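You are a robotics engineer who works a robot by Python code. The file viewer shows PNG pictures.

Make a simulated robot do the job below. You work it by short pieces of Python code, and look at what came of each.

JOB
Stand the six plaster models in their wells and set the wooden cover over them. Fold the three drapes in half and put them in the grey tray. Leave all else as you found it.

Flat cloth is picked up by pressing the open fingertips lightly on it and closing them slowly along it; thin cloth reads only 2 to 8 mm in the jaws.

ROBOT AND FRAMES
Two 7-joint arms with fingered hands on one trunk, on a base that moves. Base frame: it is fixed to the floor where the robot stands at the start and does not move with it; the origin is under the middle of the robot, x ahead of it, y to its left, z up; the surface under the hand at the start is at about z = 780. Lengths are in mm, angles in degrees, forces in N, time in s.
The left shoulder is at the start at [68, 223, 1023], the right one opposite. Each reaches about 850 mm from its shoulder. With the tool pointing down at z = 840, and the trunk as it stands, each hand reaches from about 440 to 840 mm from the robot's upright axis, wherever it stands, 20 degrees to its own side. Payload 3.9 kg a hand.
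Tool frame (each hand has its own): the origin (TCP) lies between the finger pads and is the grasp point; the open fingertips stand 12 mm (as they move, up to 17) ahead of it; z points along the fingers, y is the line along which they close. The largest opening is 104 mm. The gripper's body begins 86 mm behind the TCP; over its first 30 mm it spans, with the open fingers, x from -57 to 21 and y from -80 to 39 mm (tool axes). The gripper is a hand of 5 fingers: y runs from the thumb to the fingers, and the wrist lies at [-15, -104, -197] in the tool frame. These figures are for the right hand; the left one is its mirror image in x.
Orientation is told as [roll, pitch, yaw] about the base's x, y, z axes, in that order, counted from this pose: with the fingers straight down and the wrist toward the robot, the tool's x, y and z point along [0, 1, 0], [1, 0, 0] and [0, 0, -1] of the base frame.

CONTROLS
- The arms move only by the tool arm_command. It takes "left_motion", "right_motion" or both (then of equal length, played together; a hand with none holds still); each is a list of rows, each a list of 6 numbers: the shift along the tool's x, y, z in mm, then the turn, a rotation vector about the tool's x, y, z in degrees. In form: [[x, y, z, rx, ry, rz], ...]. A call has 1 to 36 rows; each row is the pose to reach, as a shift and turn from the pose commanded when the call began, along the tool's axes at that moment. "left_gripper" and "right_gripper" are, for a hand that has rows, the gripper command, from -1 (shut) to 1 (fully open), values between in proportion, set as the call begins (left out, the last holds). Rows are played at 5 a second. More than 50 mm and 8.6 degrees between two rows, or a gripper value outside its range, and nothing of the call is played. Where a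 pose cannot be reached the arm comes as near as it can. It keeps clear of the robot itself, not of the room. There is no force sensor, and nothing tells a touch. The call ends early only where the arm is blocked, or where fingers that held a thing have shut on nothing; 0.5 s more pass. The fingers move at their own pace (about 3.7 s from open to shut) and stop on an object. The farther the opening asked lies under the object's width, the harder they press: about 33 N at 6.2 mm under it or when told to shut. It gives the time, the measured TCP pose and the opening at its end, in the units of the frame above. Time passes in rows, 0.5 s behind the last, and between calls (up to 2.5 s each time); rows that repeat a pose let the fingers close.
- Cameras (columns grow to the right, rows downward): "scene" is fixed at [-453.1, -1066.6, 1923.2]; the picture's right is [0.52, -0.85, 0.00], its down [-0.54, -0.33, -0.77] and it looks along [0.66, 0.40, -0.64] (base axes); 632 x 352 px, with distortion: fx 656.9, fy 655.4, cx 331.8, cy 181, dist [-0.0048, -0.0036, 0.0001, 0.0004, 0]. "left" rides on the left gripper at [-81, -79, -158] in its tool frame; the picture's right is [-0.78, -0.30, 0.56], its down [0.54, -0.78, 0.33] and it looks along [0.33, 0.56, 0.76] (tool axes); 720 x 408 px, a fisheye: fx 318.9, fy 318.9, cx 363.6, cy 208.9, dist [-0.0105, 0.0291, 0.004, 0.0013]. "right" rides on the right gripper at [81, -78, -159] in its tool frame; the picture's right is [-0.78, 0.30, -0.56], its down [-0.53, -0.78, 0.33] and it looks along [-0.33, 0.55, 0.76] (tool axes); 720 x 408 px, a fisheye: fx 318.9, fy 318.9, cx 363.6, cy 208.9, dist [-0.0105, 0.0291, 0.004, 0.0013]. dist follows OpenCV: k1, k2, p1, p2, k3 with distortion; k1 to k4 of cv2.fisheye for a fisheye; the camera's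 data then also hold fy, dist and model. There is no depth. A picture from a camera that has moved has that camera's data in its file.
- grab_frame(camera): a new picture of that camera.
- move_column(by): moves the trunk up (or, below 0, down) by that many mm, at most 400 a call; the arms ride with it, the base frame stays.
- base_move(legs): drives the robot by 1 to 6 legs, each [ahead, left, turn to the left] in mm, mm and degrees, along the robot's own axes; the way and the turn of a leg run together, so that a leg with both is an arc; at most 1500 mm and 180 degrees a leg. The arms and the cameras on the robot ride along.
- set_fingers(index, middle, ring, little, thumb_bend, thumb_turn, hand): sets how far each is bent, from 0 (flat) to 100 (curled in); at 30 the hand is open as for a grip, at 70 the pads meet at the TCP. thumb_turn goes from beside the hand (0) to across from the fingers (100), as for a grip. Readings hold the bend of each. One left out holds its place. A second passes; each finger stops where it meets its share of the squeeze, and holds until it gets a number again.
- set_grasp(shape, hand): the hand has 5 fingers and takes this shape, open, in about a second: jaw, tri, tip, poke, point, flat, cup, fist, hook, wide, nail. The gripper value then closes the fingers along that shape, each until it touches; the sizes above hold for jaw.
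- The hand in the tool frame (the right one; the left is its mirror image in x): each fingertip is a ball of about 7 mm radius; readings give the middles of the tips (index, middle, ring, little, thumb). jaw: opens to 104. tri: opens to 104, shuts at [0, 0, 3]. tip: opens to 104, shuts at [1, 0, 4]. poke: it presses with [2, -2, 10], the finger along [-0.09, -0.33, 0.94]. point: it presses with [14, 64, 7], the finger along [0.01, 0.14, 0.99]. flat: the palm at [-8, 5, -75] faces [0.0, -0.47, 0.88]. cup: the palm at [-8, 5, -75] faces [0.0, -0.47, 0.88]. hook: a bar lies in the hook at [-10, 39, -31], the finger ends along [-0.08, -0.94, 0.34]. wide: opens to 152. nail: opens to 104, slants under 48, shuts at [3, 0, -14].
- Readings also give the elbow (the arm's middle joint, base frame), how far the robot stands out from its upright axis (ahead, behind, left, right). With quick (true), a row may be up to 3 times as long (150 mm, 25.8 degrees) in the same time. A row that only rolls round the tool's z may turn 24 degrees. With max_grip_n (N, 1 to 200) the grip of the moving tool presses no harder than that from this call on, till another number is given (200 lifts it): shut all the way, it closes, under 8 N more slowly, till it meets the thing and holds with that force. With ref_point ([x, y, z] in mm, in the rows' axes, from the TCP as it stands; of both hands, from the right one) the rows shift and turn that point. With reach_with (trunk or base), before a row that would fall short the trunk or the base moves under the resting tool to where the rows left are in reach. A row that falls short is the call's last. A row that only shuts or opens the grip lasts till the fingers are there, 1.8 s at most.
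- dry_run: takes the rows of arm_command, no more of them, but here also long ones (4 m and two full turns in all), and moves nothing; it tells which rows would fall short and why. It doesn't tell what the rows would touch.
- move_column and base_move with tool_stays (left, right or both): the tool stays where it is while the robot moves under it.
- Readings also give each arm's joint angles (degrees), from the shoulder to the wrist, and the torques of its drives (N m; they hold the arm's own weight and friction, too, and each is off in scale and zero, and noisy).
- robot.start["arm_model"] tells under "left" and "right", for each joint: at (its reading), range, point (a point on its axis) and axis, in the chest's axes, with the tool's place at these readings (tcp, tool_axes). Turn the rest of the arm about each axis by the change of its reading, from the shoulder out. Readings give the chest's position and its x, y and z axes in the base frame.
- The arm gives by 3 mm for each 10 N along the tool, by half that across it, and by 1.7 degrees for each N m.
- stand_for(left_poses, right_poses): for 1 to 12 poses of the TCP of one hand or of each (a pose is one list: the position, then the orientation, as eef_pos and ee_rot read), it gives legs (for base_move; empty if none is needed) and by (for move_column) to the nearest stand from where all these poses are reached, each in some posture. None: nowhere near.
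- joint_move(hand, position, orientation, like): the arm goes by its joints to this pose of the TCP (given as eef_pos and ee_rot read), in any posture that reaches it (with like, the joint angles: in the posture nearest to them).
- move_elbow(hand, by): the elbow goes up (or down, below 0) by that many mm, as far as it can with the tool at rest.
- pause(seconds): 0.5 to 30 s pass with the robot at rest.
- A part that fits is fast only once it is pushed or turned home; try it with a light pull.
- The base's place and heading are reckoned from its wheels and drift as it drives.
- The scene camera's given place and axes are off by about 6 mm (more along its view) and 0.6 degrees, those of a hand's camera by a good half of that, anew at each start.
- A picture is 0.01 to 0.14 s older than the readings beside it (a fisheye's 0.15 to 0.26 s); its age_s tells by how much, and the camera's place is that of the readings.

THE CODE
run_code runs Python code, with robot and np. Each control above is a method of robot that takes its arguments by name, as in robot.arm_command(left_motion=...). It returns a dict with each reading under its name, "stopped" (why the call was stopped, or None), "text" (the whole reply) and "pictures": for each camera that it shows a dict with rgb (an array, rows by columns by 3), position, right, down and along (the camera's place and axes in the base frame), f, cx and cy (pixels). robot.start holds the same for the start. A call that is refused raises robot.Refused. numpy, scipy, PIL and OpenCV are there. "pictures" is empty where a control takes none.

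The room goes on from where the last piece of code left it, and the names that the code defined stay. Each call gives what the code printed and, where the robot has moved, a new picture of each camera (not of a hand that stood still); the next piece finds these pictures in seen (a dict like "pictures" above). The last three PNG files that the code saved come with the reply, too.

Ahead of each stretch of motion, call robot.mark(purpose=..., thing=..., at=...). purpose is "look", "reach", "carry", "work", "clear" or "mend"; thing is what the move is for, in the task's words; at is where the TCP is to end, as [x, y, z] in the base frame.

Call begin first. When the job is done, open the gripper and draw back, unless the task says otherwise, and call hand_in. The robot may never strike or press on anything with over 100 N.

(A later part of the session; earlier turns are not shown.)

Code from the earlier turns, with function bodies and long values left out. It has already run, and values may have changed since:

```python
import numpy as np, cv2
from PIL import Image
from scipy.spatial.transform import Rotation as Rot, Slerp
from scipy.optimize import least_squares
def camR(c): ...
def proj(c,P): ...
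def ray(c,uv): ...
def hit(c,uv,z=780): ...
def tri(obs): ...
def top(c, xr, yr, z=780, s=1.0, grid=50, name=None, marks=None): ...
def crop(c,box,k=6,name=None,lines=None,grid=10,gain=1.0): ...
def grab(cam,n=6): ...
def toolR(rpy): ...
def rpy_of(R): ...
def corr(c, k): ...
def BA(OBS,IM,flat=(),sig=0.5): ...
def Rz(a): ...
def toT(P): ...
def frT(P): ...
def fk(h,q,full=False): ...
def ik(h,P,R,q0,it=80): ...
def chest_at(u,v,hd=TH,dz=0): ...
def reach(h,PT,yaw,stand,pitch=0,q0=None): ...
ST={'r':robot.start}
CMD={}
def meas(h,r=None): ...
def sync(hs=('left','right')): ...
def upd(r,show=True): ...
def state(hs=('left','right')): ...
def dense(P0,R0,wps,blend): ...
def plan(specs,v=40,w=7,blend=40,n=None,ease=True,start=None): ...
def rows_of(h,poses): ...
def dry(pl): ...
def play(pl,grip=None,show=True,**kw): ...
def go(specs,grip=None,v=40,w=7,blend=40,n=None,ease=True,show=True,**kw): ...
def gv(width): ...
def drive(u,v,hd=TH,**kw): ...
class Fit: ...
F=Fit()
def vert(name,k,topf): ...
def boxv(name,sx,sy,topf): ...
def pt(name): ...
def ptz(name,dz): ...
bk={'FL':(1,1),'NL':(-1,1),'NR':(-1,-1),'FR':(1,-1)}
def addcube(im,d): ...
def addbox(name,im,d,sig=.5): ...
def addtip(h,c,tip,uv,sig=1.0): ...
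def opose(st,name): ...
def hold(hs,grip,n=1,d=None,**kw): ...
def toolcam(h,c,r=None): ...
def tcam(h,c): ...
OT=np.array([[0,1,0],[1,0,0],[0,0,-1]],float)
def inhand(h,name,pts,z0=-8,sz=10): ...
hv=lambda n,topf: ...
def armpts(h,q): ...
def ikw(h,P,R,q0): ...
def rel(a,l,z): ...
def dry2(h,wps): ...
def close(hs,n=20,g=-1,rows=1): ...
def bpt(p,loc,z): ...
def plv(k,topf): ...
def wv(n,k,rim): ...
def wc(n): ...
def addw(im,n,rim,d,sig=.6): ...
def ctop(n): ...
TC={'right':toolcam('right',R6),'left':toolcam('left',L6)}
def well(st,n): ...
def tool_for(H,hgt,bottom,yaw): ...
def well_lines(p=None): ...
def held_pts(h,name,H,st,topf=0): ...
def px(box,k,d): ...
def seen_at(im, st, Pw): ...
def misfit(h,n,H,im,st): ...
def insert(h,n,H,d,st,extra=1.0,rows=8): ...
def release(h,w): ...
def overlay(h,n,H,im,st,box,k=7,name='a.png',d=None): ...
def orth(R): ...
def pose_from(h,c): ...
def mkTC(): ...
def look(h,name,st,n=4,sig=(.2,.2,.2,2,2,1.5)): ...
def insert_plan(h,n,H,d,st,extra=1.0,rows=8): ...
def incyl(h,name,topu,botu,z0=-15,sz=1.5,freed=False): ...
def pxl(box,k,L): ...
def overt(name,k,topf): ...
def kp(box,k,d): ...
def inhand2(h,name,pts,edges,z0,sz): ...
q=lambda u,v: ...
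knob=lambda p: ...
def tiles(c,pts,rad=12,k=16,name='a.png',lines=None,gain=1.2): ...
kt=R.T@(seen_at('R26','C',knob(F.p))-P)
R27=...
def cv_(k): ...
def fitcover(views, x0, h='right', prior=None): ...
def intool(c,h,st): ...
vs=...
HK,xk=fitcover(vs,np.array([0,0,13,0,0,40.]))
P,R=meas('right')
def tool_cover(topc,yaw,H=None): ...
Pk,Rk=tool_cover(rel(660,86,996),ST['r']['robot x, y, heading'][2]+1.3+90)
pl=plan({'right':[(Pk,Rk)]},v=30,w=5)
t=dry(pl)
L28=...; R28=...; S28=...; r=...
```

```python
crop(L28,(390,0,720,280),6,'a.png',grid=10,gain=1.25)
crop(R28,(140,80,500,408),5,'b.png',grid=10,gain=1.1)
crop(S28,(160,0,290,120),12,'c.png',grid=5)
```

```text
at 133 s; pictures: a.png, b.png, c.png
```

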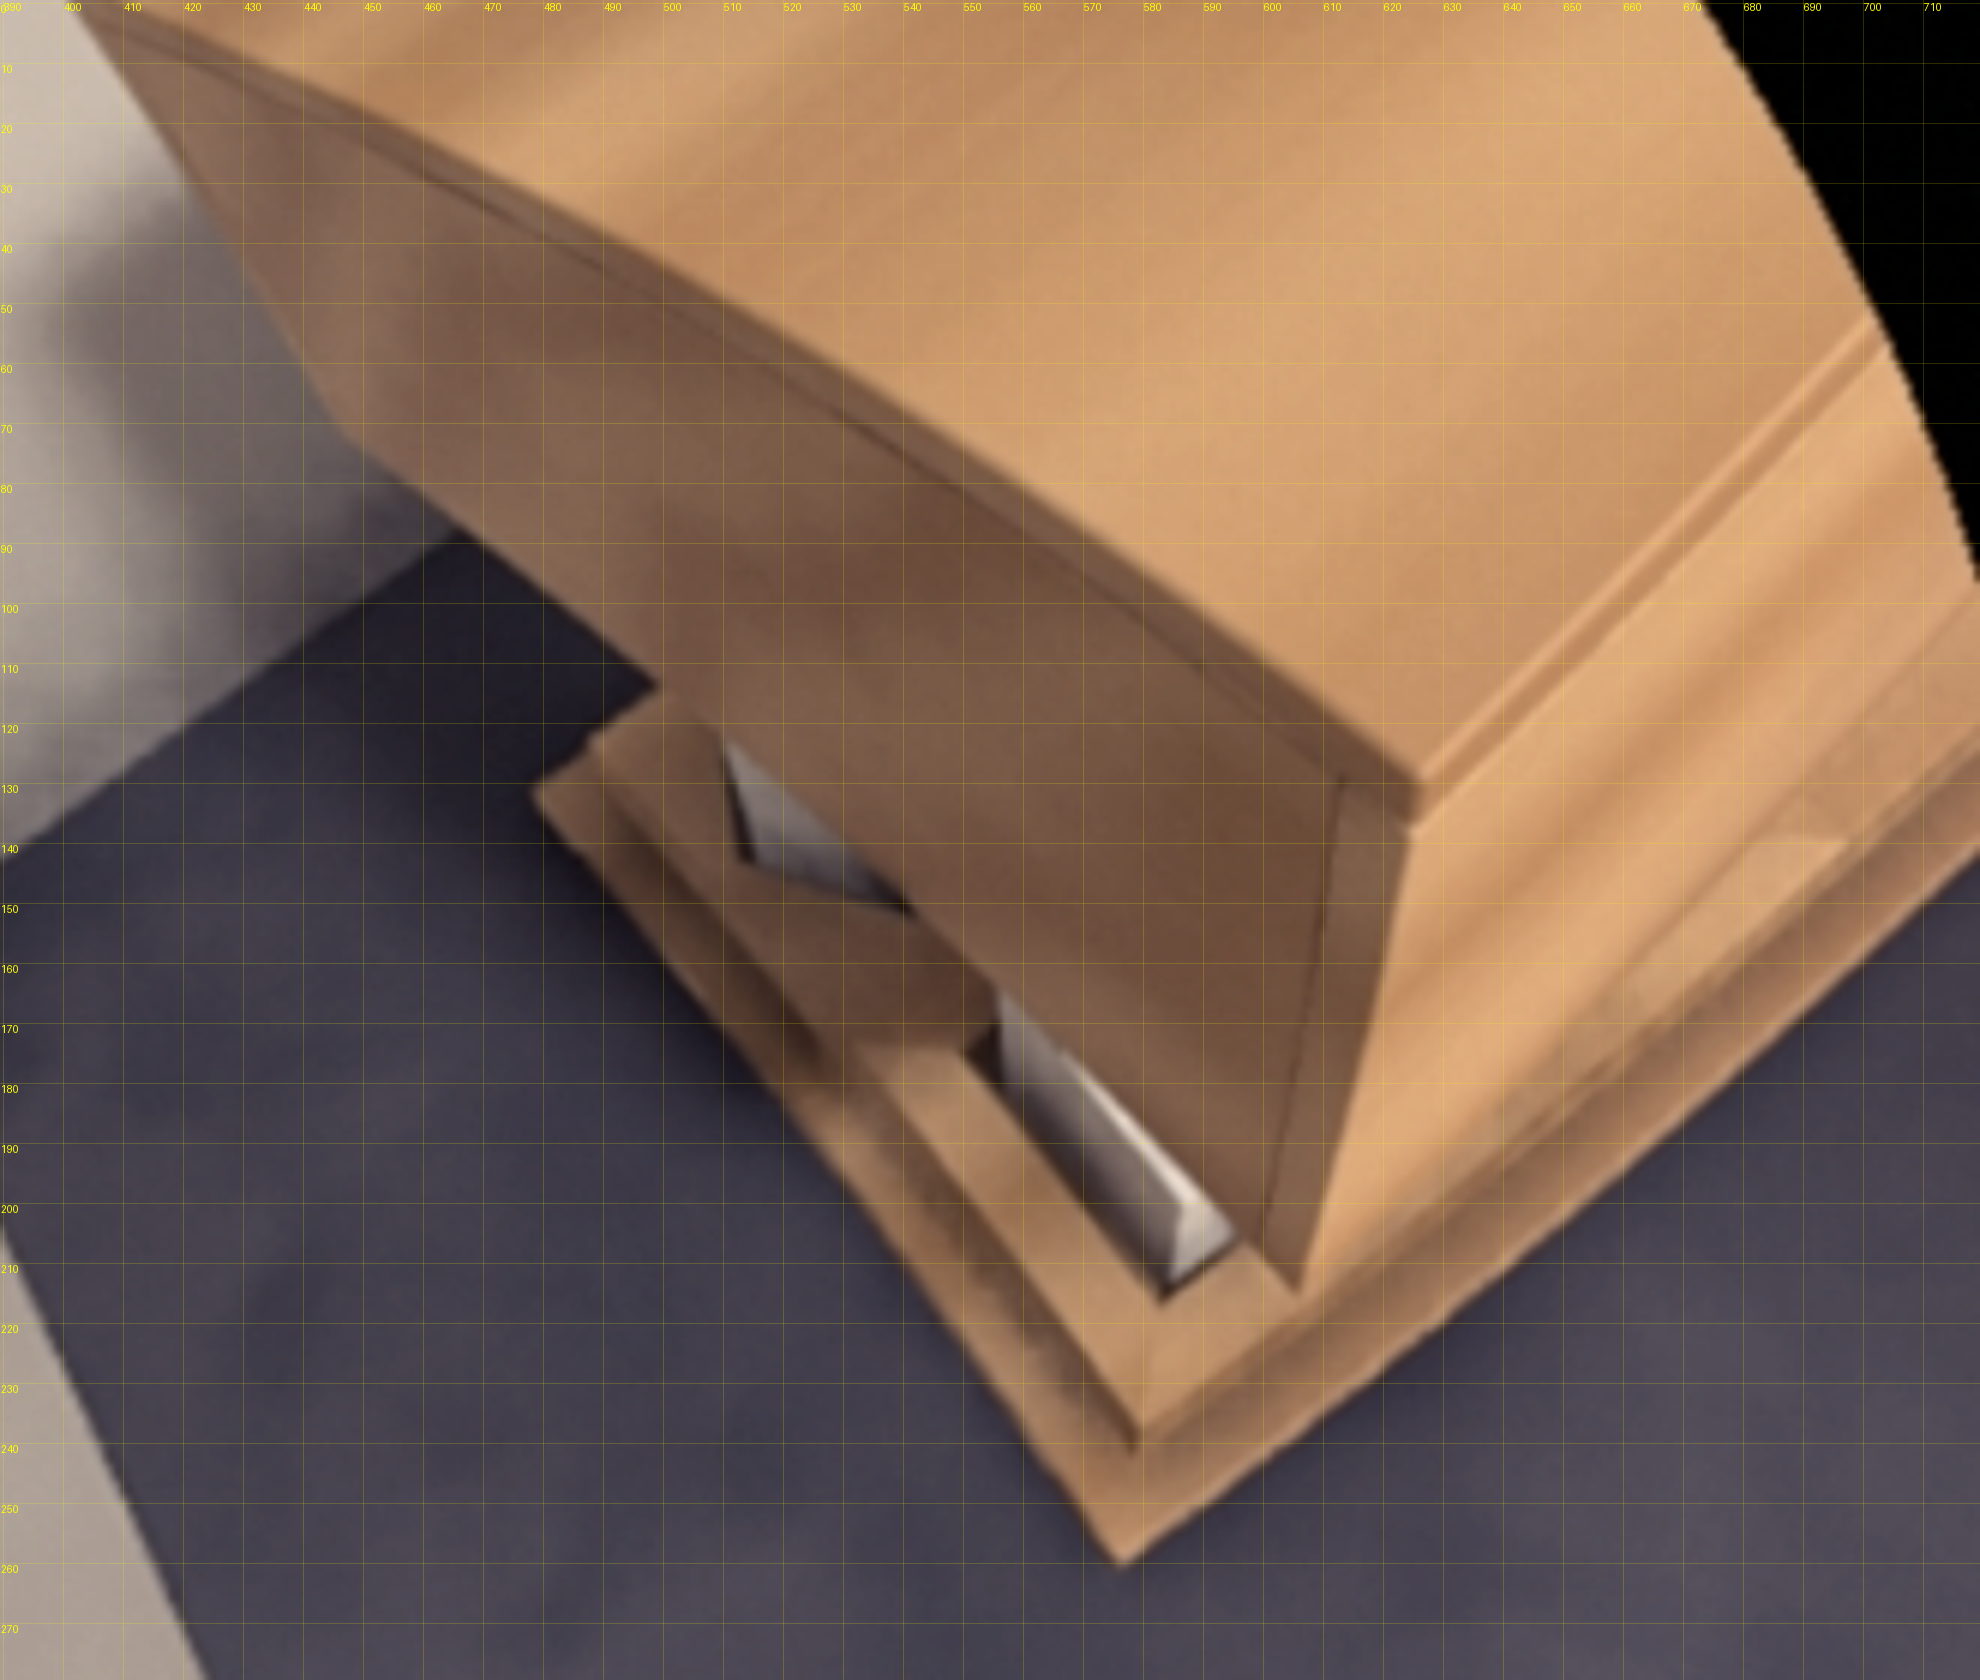

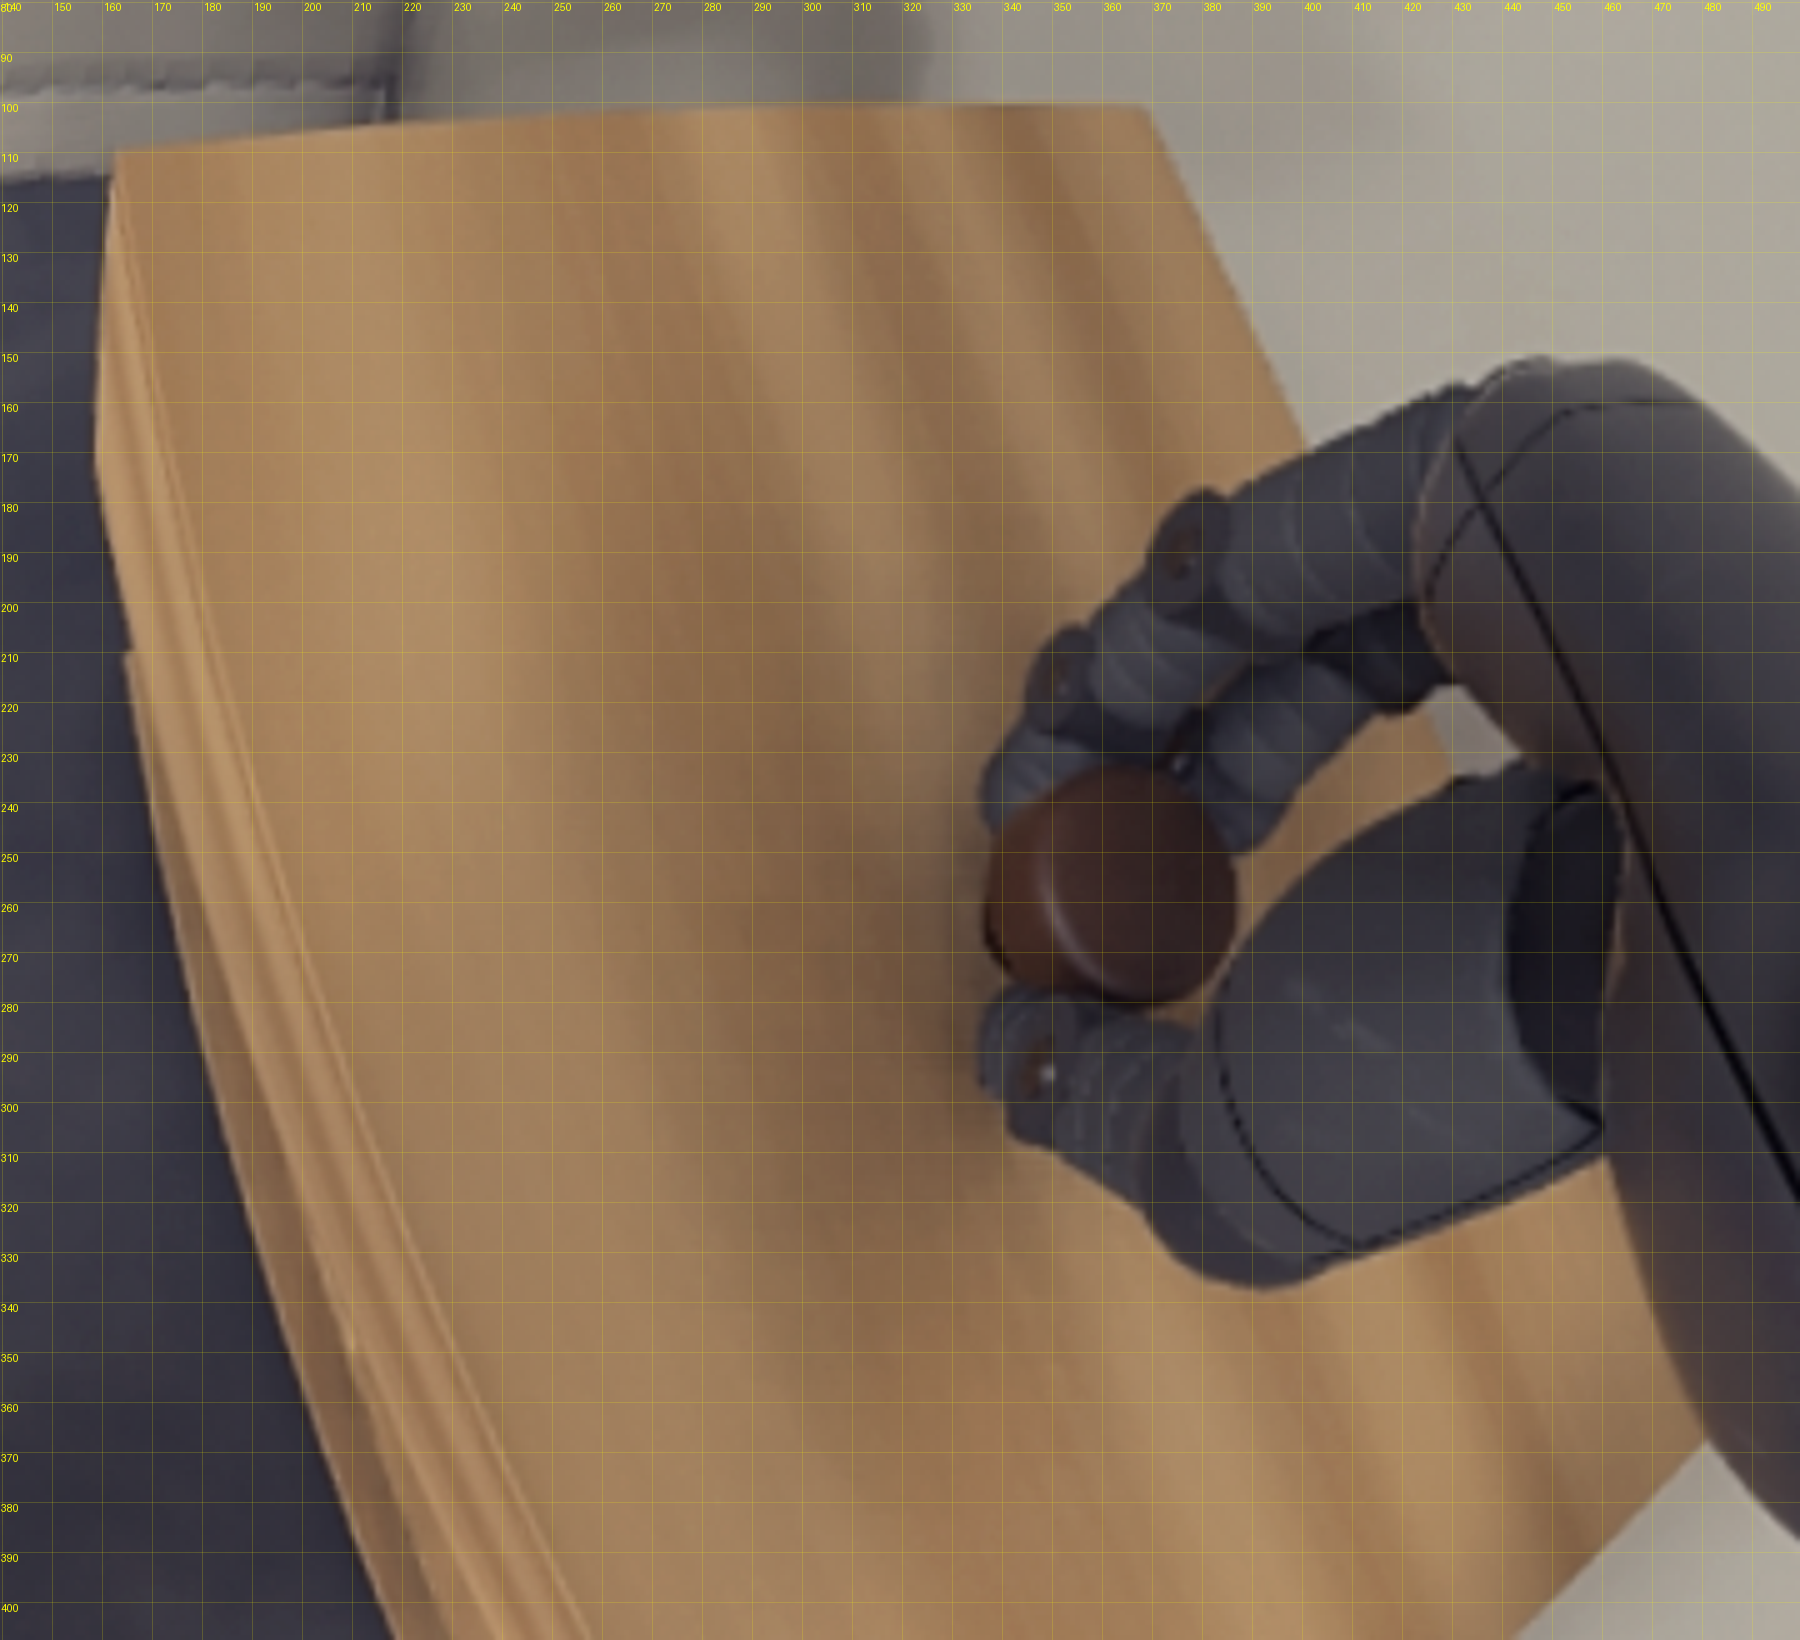

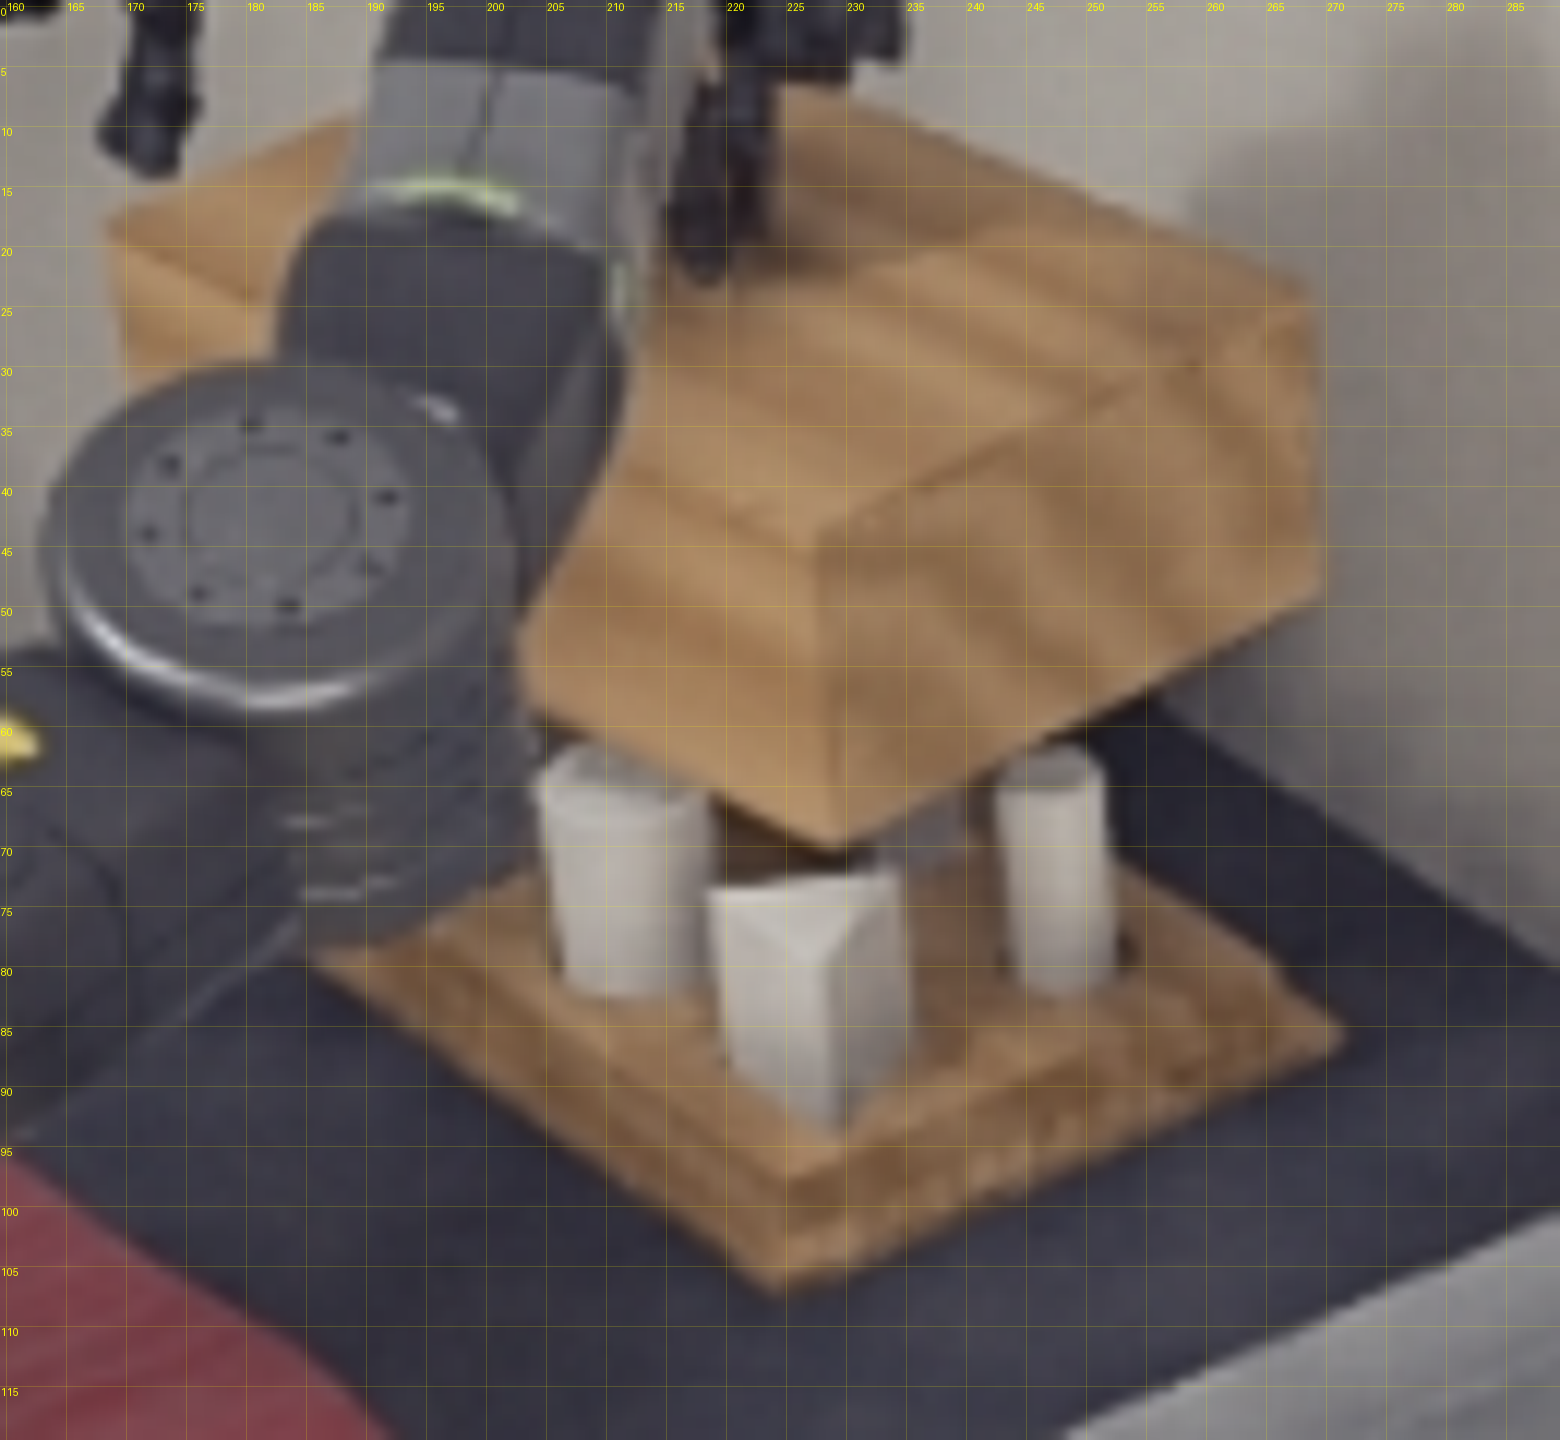

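```python
F.extra0=list(F.extra)
def hk(name,k):
    def f(p):
        x=p[name]; return x[:3]+Rot.from_euler('xyz',x[3:],degrees=True).as_matrix()@(cv_(k) if k!='K' else np.array([0,0,25.]))
    return f
def edge(im,fa,fb,uv,sg=.5):
    def f(p):
        c=F.cam(im,p); n=np.cross(fa(p)-c['position'],fb(p)-c['position']); return ray(c,uv)[0]@n/np.linalg.norm(n)*c['f']/sg
    F.extra.append(f)
def addcover(name,im,box,k,pts,edges=(),sg=.5):
    for a,uv in px(box,k,pts).items(): F.add(im,hk(name,a),uv,sg*(2 if a=='K' else 1),tag=a)
    for a,b,uv in edges: edge(im,hk(name,a),hk(name,b),pxl(box,k,[uv])[0],sg)
F.extra=[]
F.par('hk1',[934,215,995,0,0,76]); F.add_im('S28','scene',S28,'0')
for n in ('L28','R28'): F.prior['im'+n]=(np.zeros(6),np.array([.12,.12,.12,1.2,1.2,1.0]))
bx=(390,0)
addcover('hk1','L28',bx,6,dict(TFL=(1424,781),BFL=(1300,1298),BFR=(346,437)),[('TFL','TFR',(130,0)),('TFL','TFR',(900,397)),('TFR','BFR',(70,0)),('TFL','TNL',(1870,312)),('BFL','BFR',(660,684))])
q6=lambda u,v:pxl(bx,6,[(u,v)])[0]
F.add('L28',plv('NL',1),q6(1121,1568),tag='pl'); F.add('L28',plv('FL',1),q6(529,792),tag='pl'); addbox('board','L28',px(bx,6,dict(TNL=(1140,1425),TFL=(587,738)))); addw('L28','cube',1,px(bx,6,{1:(1163,1307)})); edge('L28',plv('NL',1),plv('NR',1),q6(1979,850))
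bx=(140,80)
addcover('hk1','R28',bx,5,dict(TFL=(115,151),TFR=(1146,104),K=(1135,883)),[('TFR','TNR',(1308,450)),('TNR','TNL',(1700,1443)),('TNR','TNL',(1520,1636)),('TFL','TNL',(300,920)),('TFL','TNL',(585,1636)),('TFL','BFL',(97,420)),('BFL','BNL',(125,610))])
F.add('R28',plv('NL',1),pxl(bx,5,[(123,655)])[0],1,tag='pl'); edge('R28',plv('NL',1),plv('NR',1),pxl(bx,5,[(397,1638)])[0])
addcover('hk1','S28',(160,0),12,dict(TFL=(100,217),TNR=(1312,290),BNR=(1324,596),BNL=(831,853),TNL=(815,520)),sg=.6)
F.solve(free=['hk1','stD','imL28','imR28'],only=['L28','R28','S28']); F.show('hk1','stD','imL28','imR28','board'); print(np.round([f(F.p) for f in F.extra],1))
```

```text
L28 n 8 rms 0.48 [('boardTNL', [0.3, 1.1])]
R28 n 4 rms 0.65 []
S28 n 5 rms 2.04 [('TFL', [1.8, -1.7]), ('TNR', [-0.2, 1.2]), ('BNR', [-0.2, 1.5]), ('BNL', [-3.4, -0.1]), ('TNL', [-4.4, 0.9])]
hk1 [937.88, 212.77, 994.47, 1.74, -0.01, 78.84] +- [0.5, 0.52, 0.74, 0.16, 0.18, 0.17]
stD [1.55, -5.12, -0.32] +- [1.04, 2.03, 0.16]
imL28 [-0.01, -0.02, 0.03, -0.01, -0.32, 0.3] +- [0.1, 0.11, 0.11, 0.88, 0.93, 0.78]
imR28 [0.02, 0.01, 0.02, -0.27, 0.07, -0.23] +- [0.11, 0.1, 0.1, 0.88, 0.91, 0.76]
board [934.3, 214.77, -15.7, 160.77, 240.98, 26.17] +- 0
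[ 1.8  1.  -0.6 -1.7 -0.8  0.1  0.5  1.  -1.1 -3.   0.8  0.   0.4 -0.4]
at 133 s; pictures: none, as the robot has not moved
```

```python
def hk_lines(name):
    Ls=[]
    for t in 'TB':
        c=[hk(name,t+k)(F.p) for k in ('FL','NL','NR','FR','FL')]; Ls.append(np.concatenate([np.linspace(c[i],c[i+1],20) for i in range(4)]))
    for k in bk: Ls.append(np.linspace(hk(name,'T'+k)(F.p),hk(name,'B'+k)(F.p),8))
    c=[plv(k,1)(F.p) for k in ('FL','NL','NR','FR','FL')]; Ls.append(np.concatenate([np.linspace(c[i],c[i+1],20) for i in range(4)]))
    return Ls
R29=look('right','R29','D',2); L29=look('left','L29','D',2); S29=grab('scene',4)
print(R29['age_s'],S29['age_s'],np.abs(R29['rgb'].astype(int)-R28['rgb']).mean(),np.abs(S29['rgb'].astype(int)-S28['rgb']).mean())
F.p['imR29']=F.p['imR28'].copy(); F.p['imL29']=F.p['imL28'].copy()
crop(F.cam('R29'),(140,80,500,408),3,'a.png',grid=0,lines=hk_lines('hk1'))
crop(F.cam('L29'),(390,0,720,280),4,'b.png',grid=0,lines=hk_lines('hk1'))
crop(corr(S29,F.p['calscene']),(160,0,290,120),9,'c.png',grid=0,lines=hk_lines('hk1'))
```

```text
0.219 0.027 1.7965164306463326 1.203435162543153
at 133 s; pictures: a.png, b.png, c.png
```

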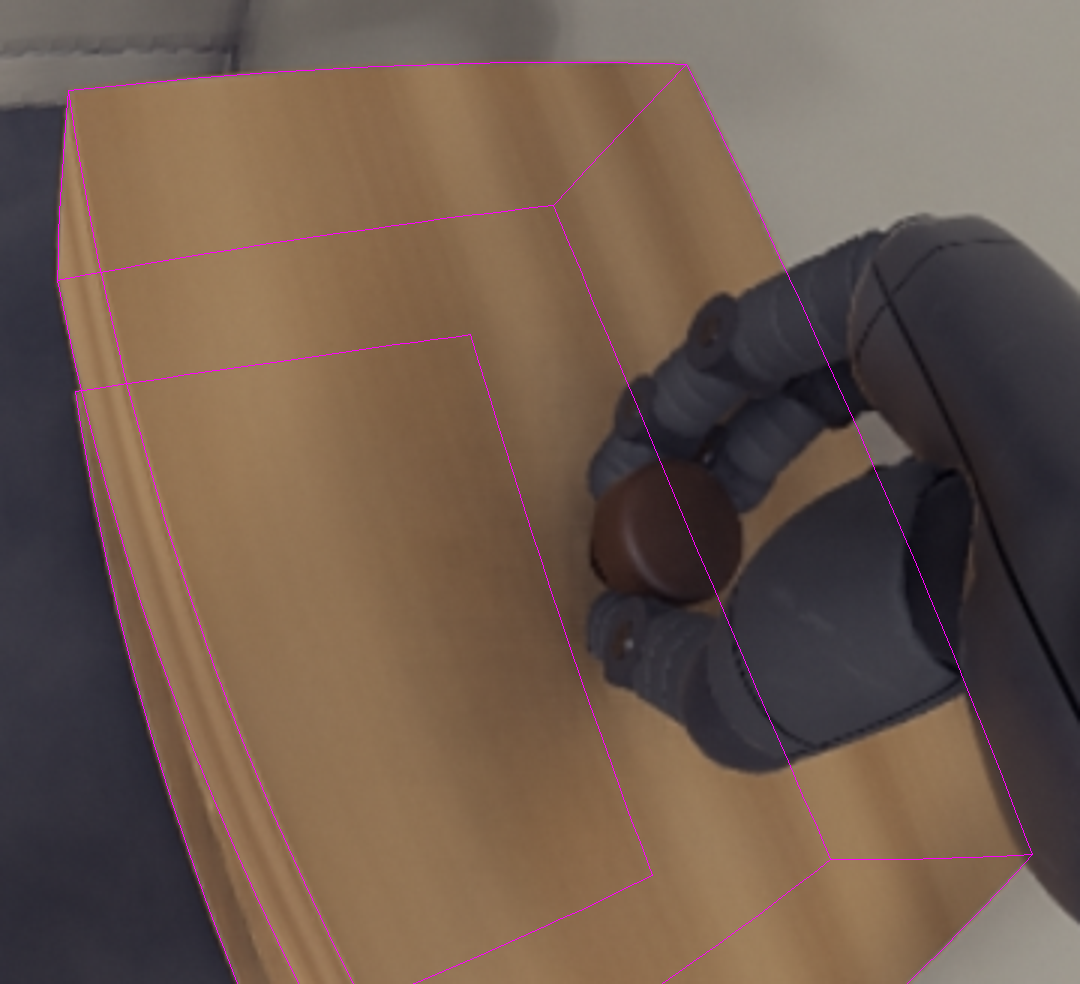

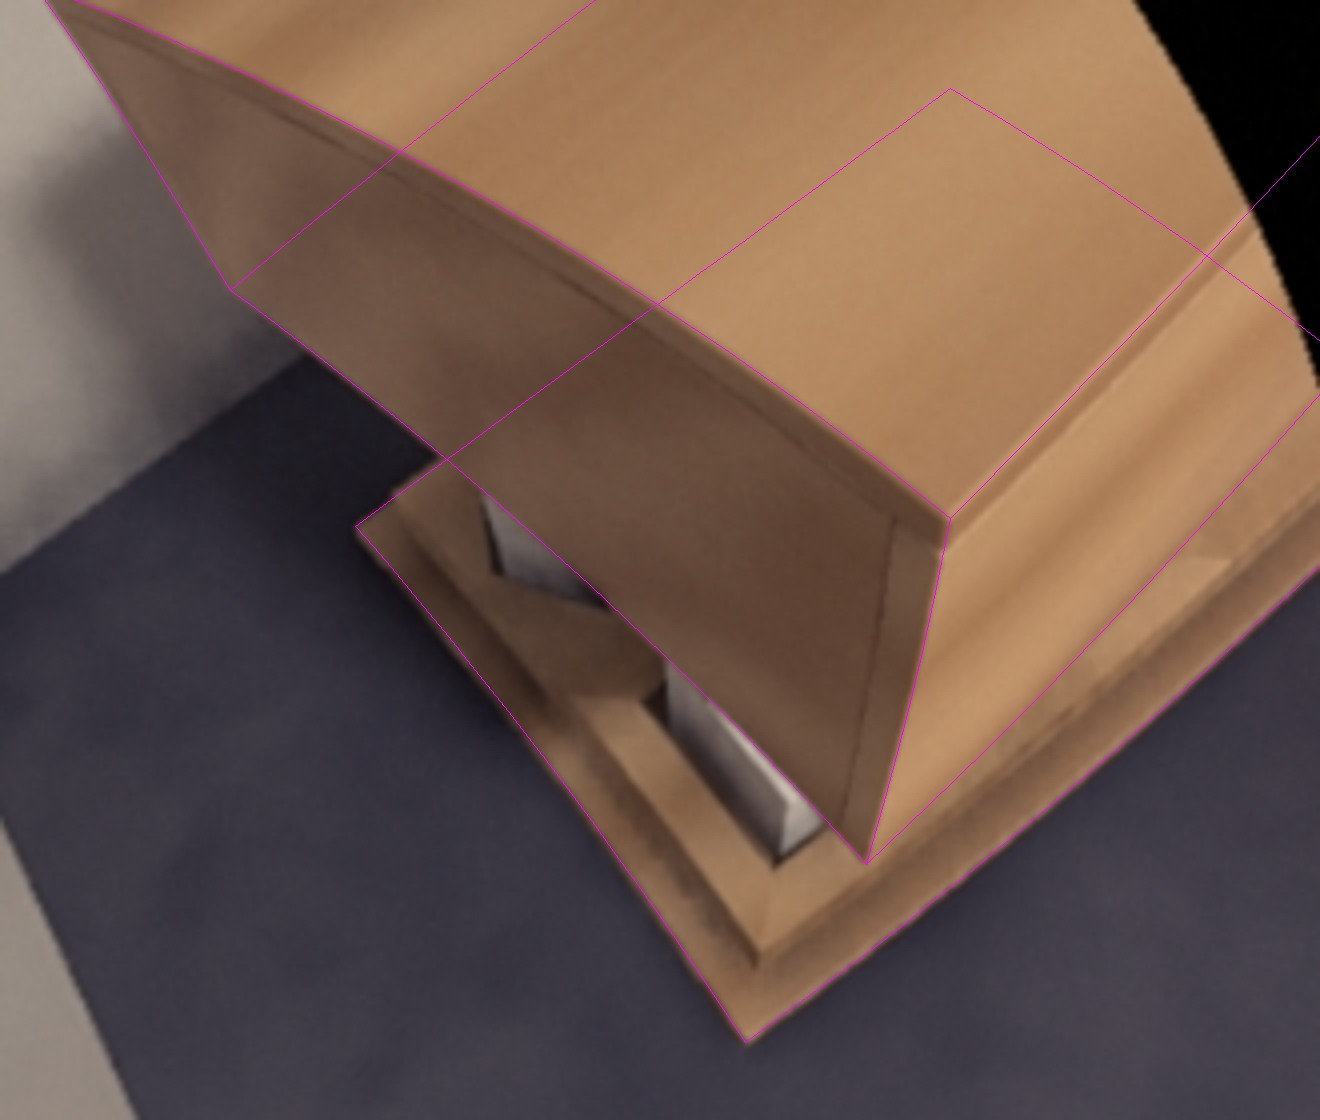

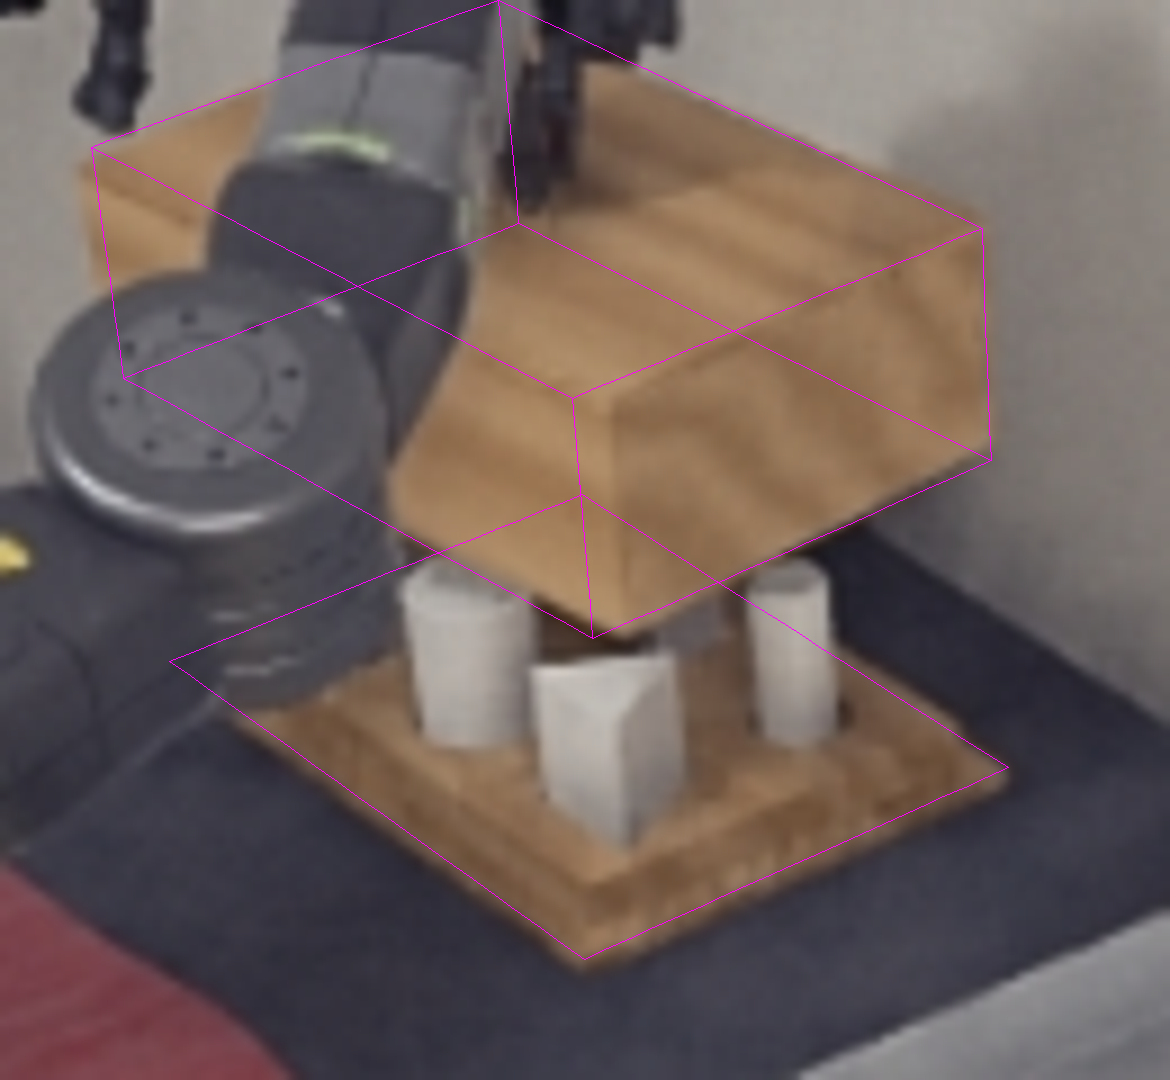

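```python
r=upd(robot.pause(seconds=2.0),['right'])
R30=look('right','R30','D',3); L30=look('left','L30','D',3); S30=grab('scene',5)
F.p['imR30']=F.p['imR28'].copy(); F.p['imL30']=F.p['imL28'].copy()
crop(F.cam('R30'),(140,80,500,408),4,'a.png',grid=0,lines=hk_lines('hk1'))
crop(F.cam('L30'),(390,0,720,280),4,'b.png',grid=0,lines=hk_lines('hk1'))
crop(corr(S30,F.p['calscene']),(160,0,290,120),9,'c.png',grid=0,lines=hk_lines('hk1'))
```

```text
right [934.5, 218.4, 1006.5] [2.2, -0.3, 31.5] w 13.7 q [113.3, -2.0, -70.0, 41.0, 87.6, -74.3, -3.9]
t 135.2 base [277.6, 336.2, -17.2] chest [309.1, 324.6, 1031.6]
at 135 s; pictures: scene, a.png, b.png, c.png
```

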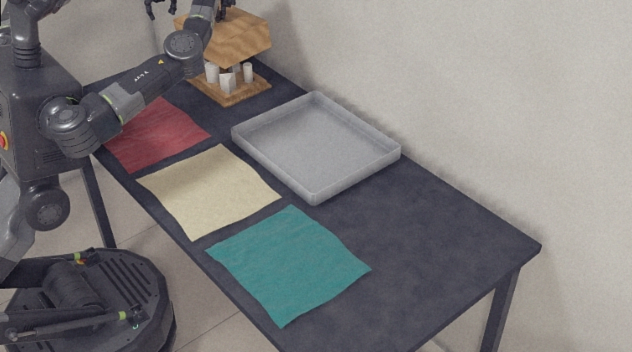

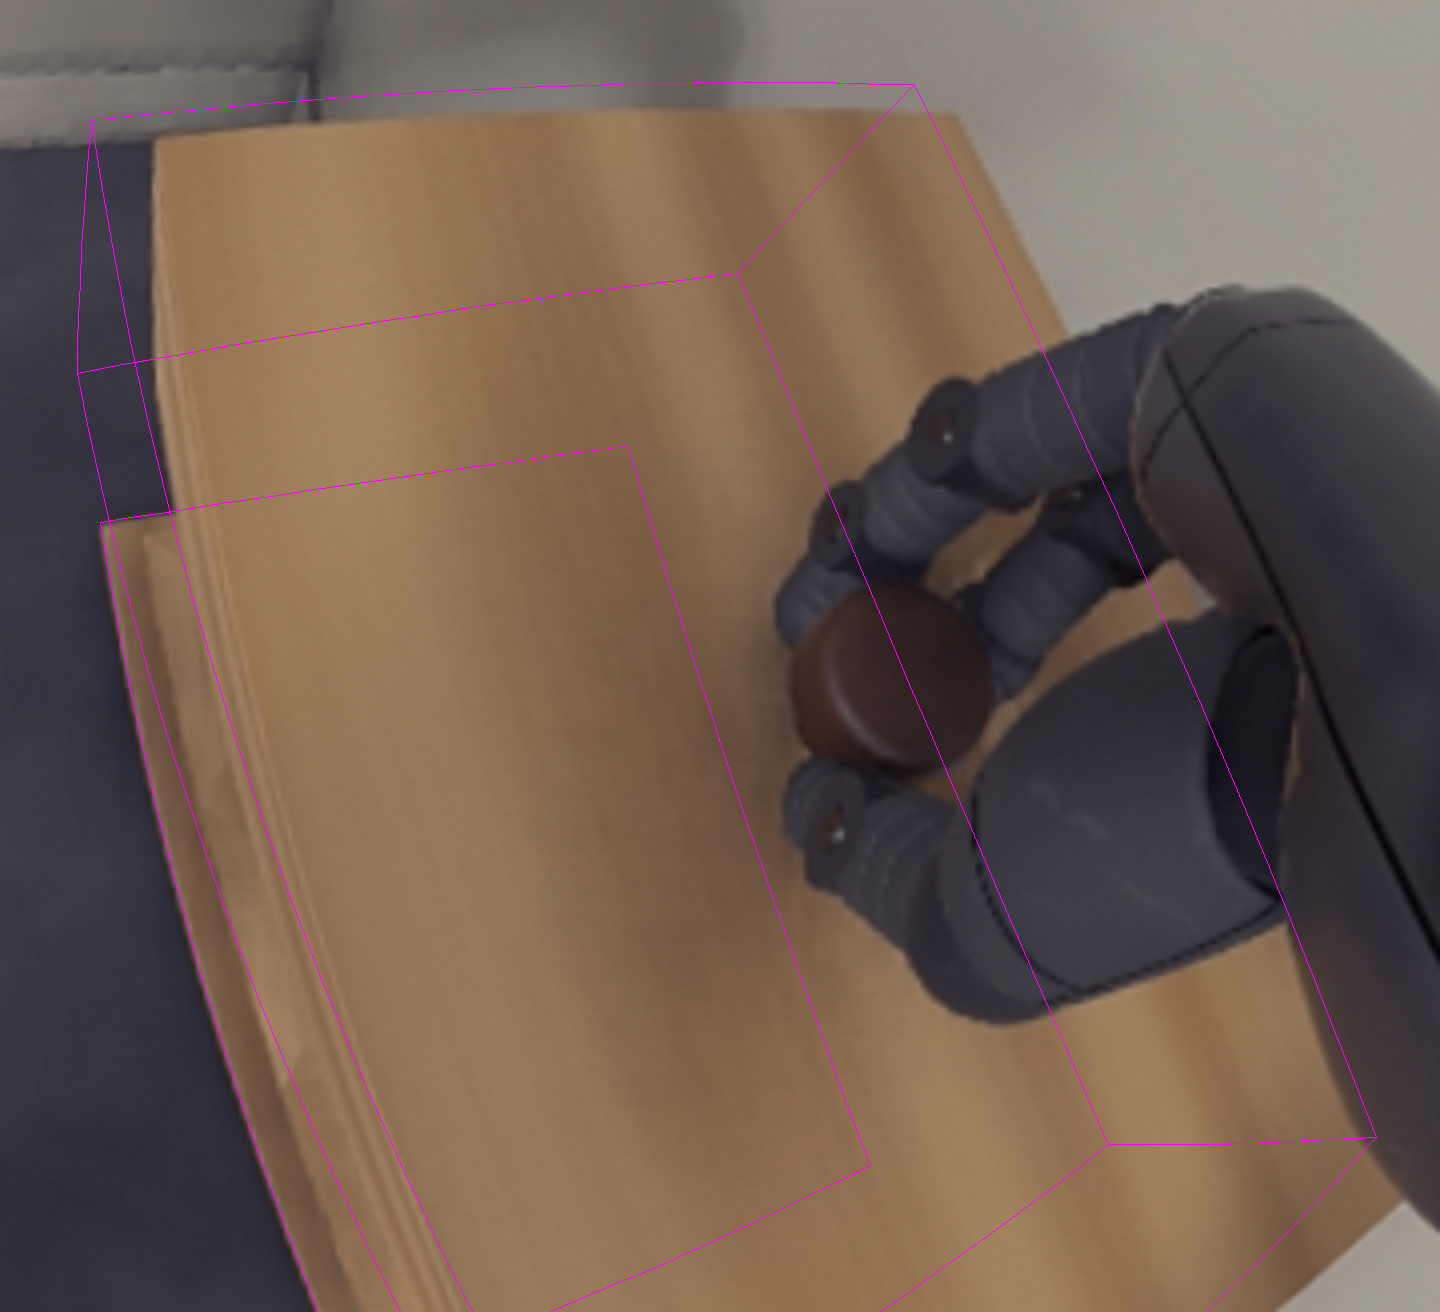

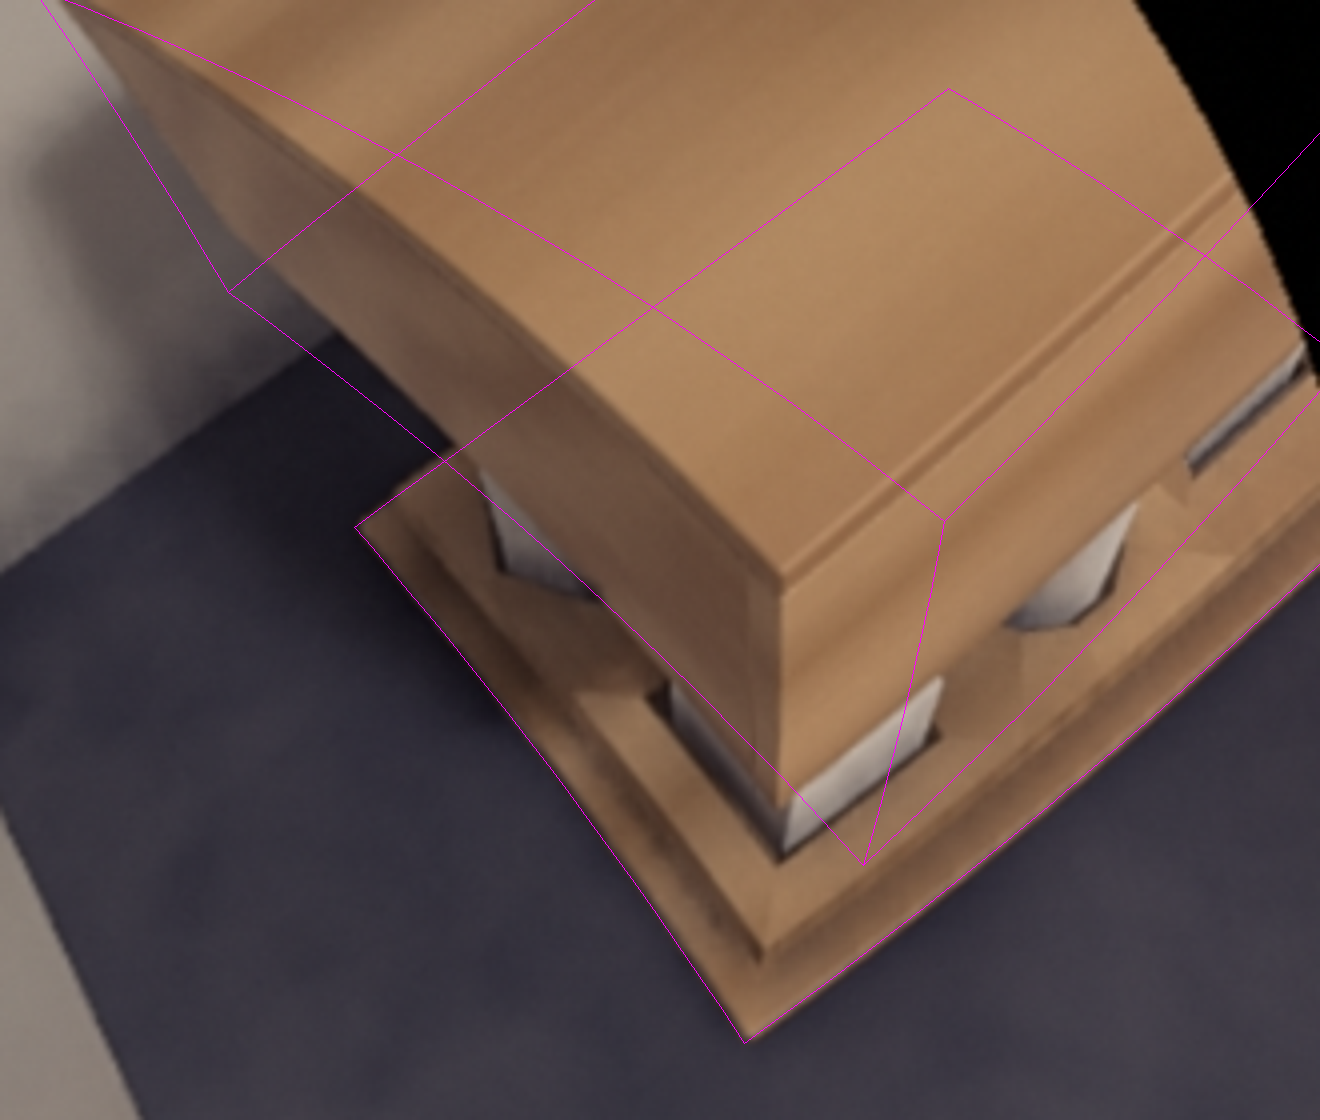

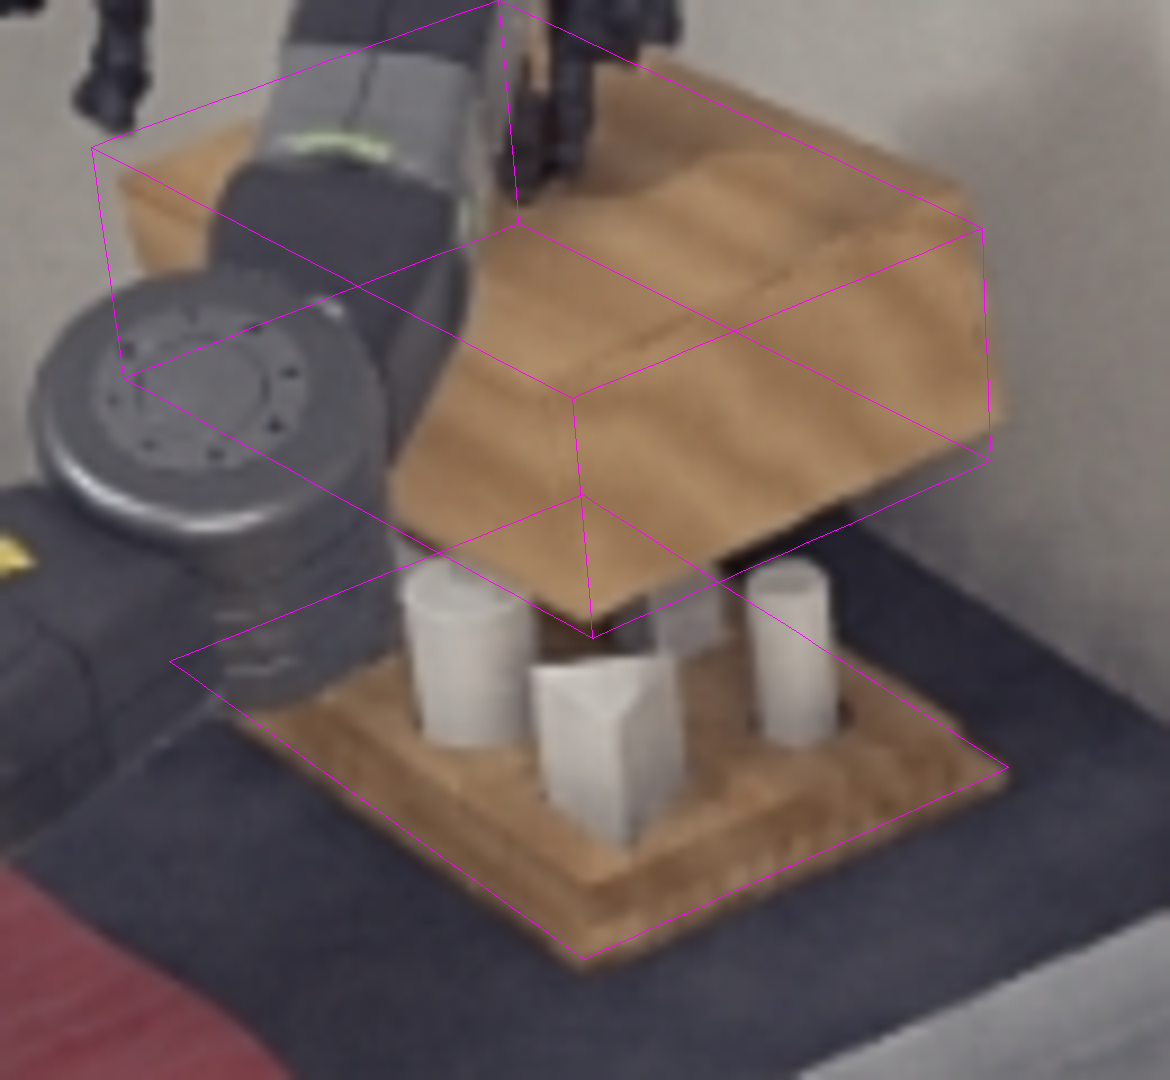

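```python
print(ST['r']['right_fingertips'],ST['r']['right_bend'],ST['r']['right_width'])
F.extra=[]; F.par('hk2',F.p['hk1']); F.par('hk2s',F.p['hk1']); F.add_im('S30','scene',S30,'0')
addcover('hk2','R30',(140,80),4,dict(TFL=(155,141),TFR=(958,114),K=(908,678)),[('TFR','TNR',(1070,338)),('TNR','TNL',(1405,1200)),('TNR','TNL',(1272,1310))])
addcover('hk2','L30',(390,0),4,dict(TFL=(783,572),BFL=(782,812),BFR=(228,228)),[('TFL','TNL',(1228,180))])
addcover('hk2s','S30',(160,0),9,dict(TFL=(115,175),TNR=(966,184),BNR=(1005,420),BNL=(590,625)),sg=.6)
F.prior['hk2s']=(F.p['hk1'].copy(),np.array([4,4,4,20,20,20]))
F.solve(free=['hk2','hk2s'],only=['L30','R30','S30']); F.show('hk1','hk2','hk2s')
A=crop(R27,(320,190,440,330),6,grid=0,gain=1.5); B_=crop(R28,(320,190,440,330),6,grid=0,gain=1.5); C_=crop(R30,(320,190,440,330),6,grid=0,gain=1.5)
im=Image.new('RGB',(2160,840)); [im.paste(x,(720*i,0)) for i,x in enumerate((A,B_,C_))]; im.save('a.png')
```

```text
[[14.5, 16.9, 3.9], [-11.1, 7.5, 1.3], [-25.1, -3.4, -64.9], [-37.5, -6.1, -71.3], [1.8, -11.1, 0.2]] [61.0, 71.0, 100.0, 100.0, 63.0, 100.0] 13.7
R30 n 3 rms 0.33 []
L30 n 3 rms 0.87 [('BFL', [-1.8, -0.7])]
S30 n 4 rms 0.15 []
hk1 [937.88, 212.77, 994.47, 1.74, -0.01, 78.84] +- 0
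hk2 [940.74, 213.33, 995.02, -2.75, 4.65, 74.31] +- [0.36, 0.24, 0.44, 0.17, 0.2, 0.14]
hk2s [939.03, 213.76, 996.4, -3.44, 4.81, 74.56] +- [2.87, 2.63, 2.12, 1.01, 0.78, 0.82]
at 135 s; pictures: none, as the robot has not moved
```

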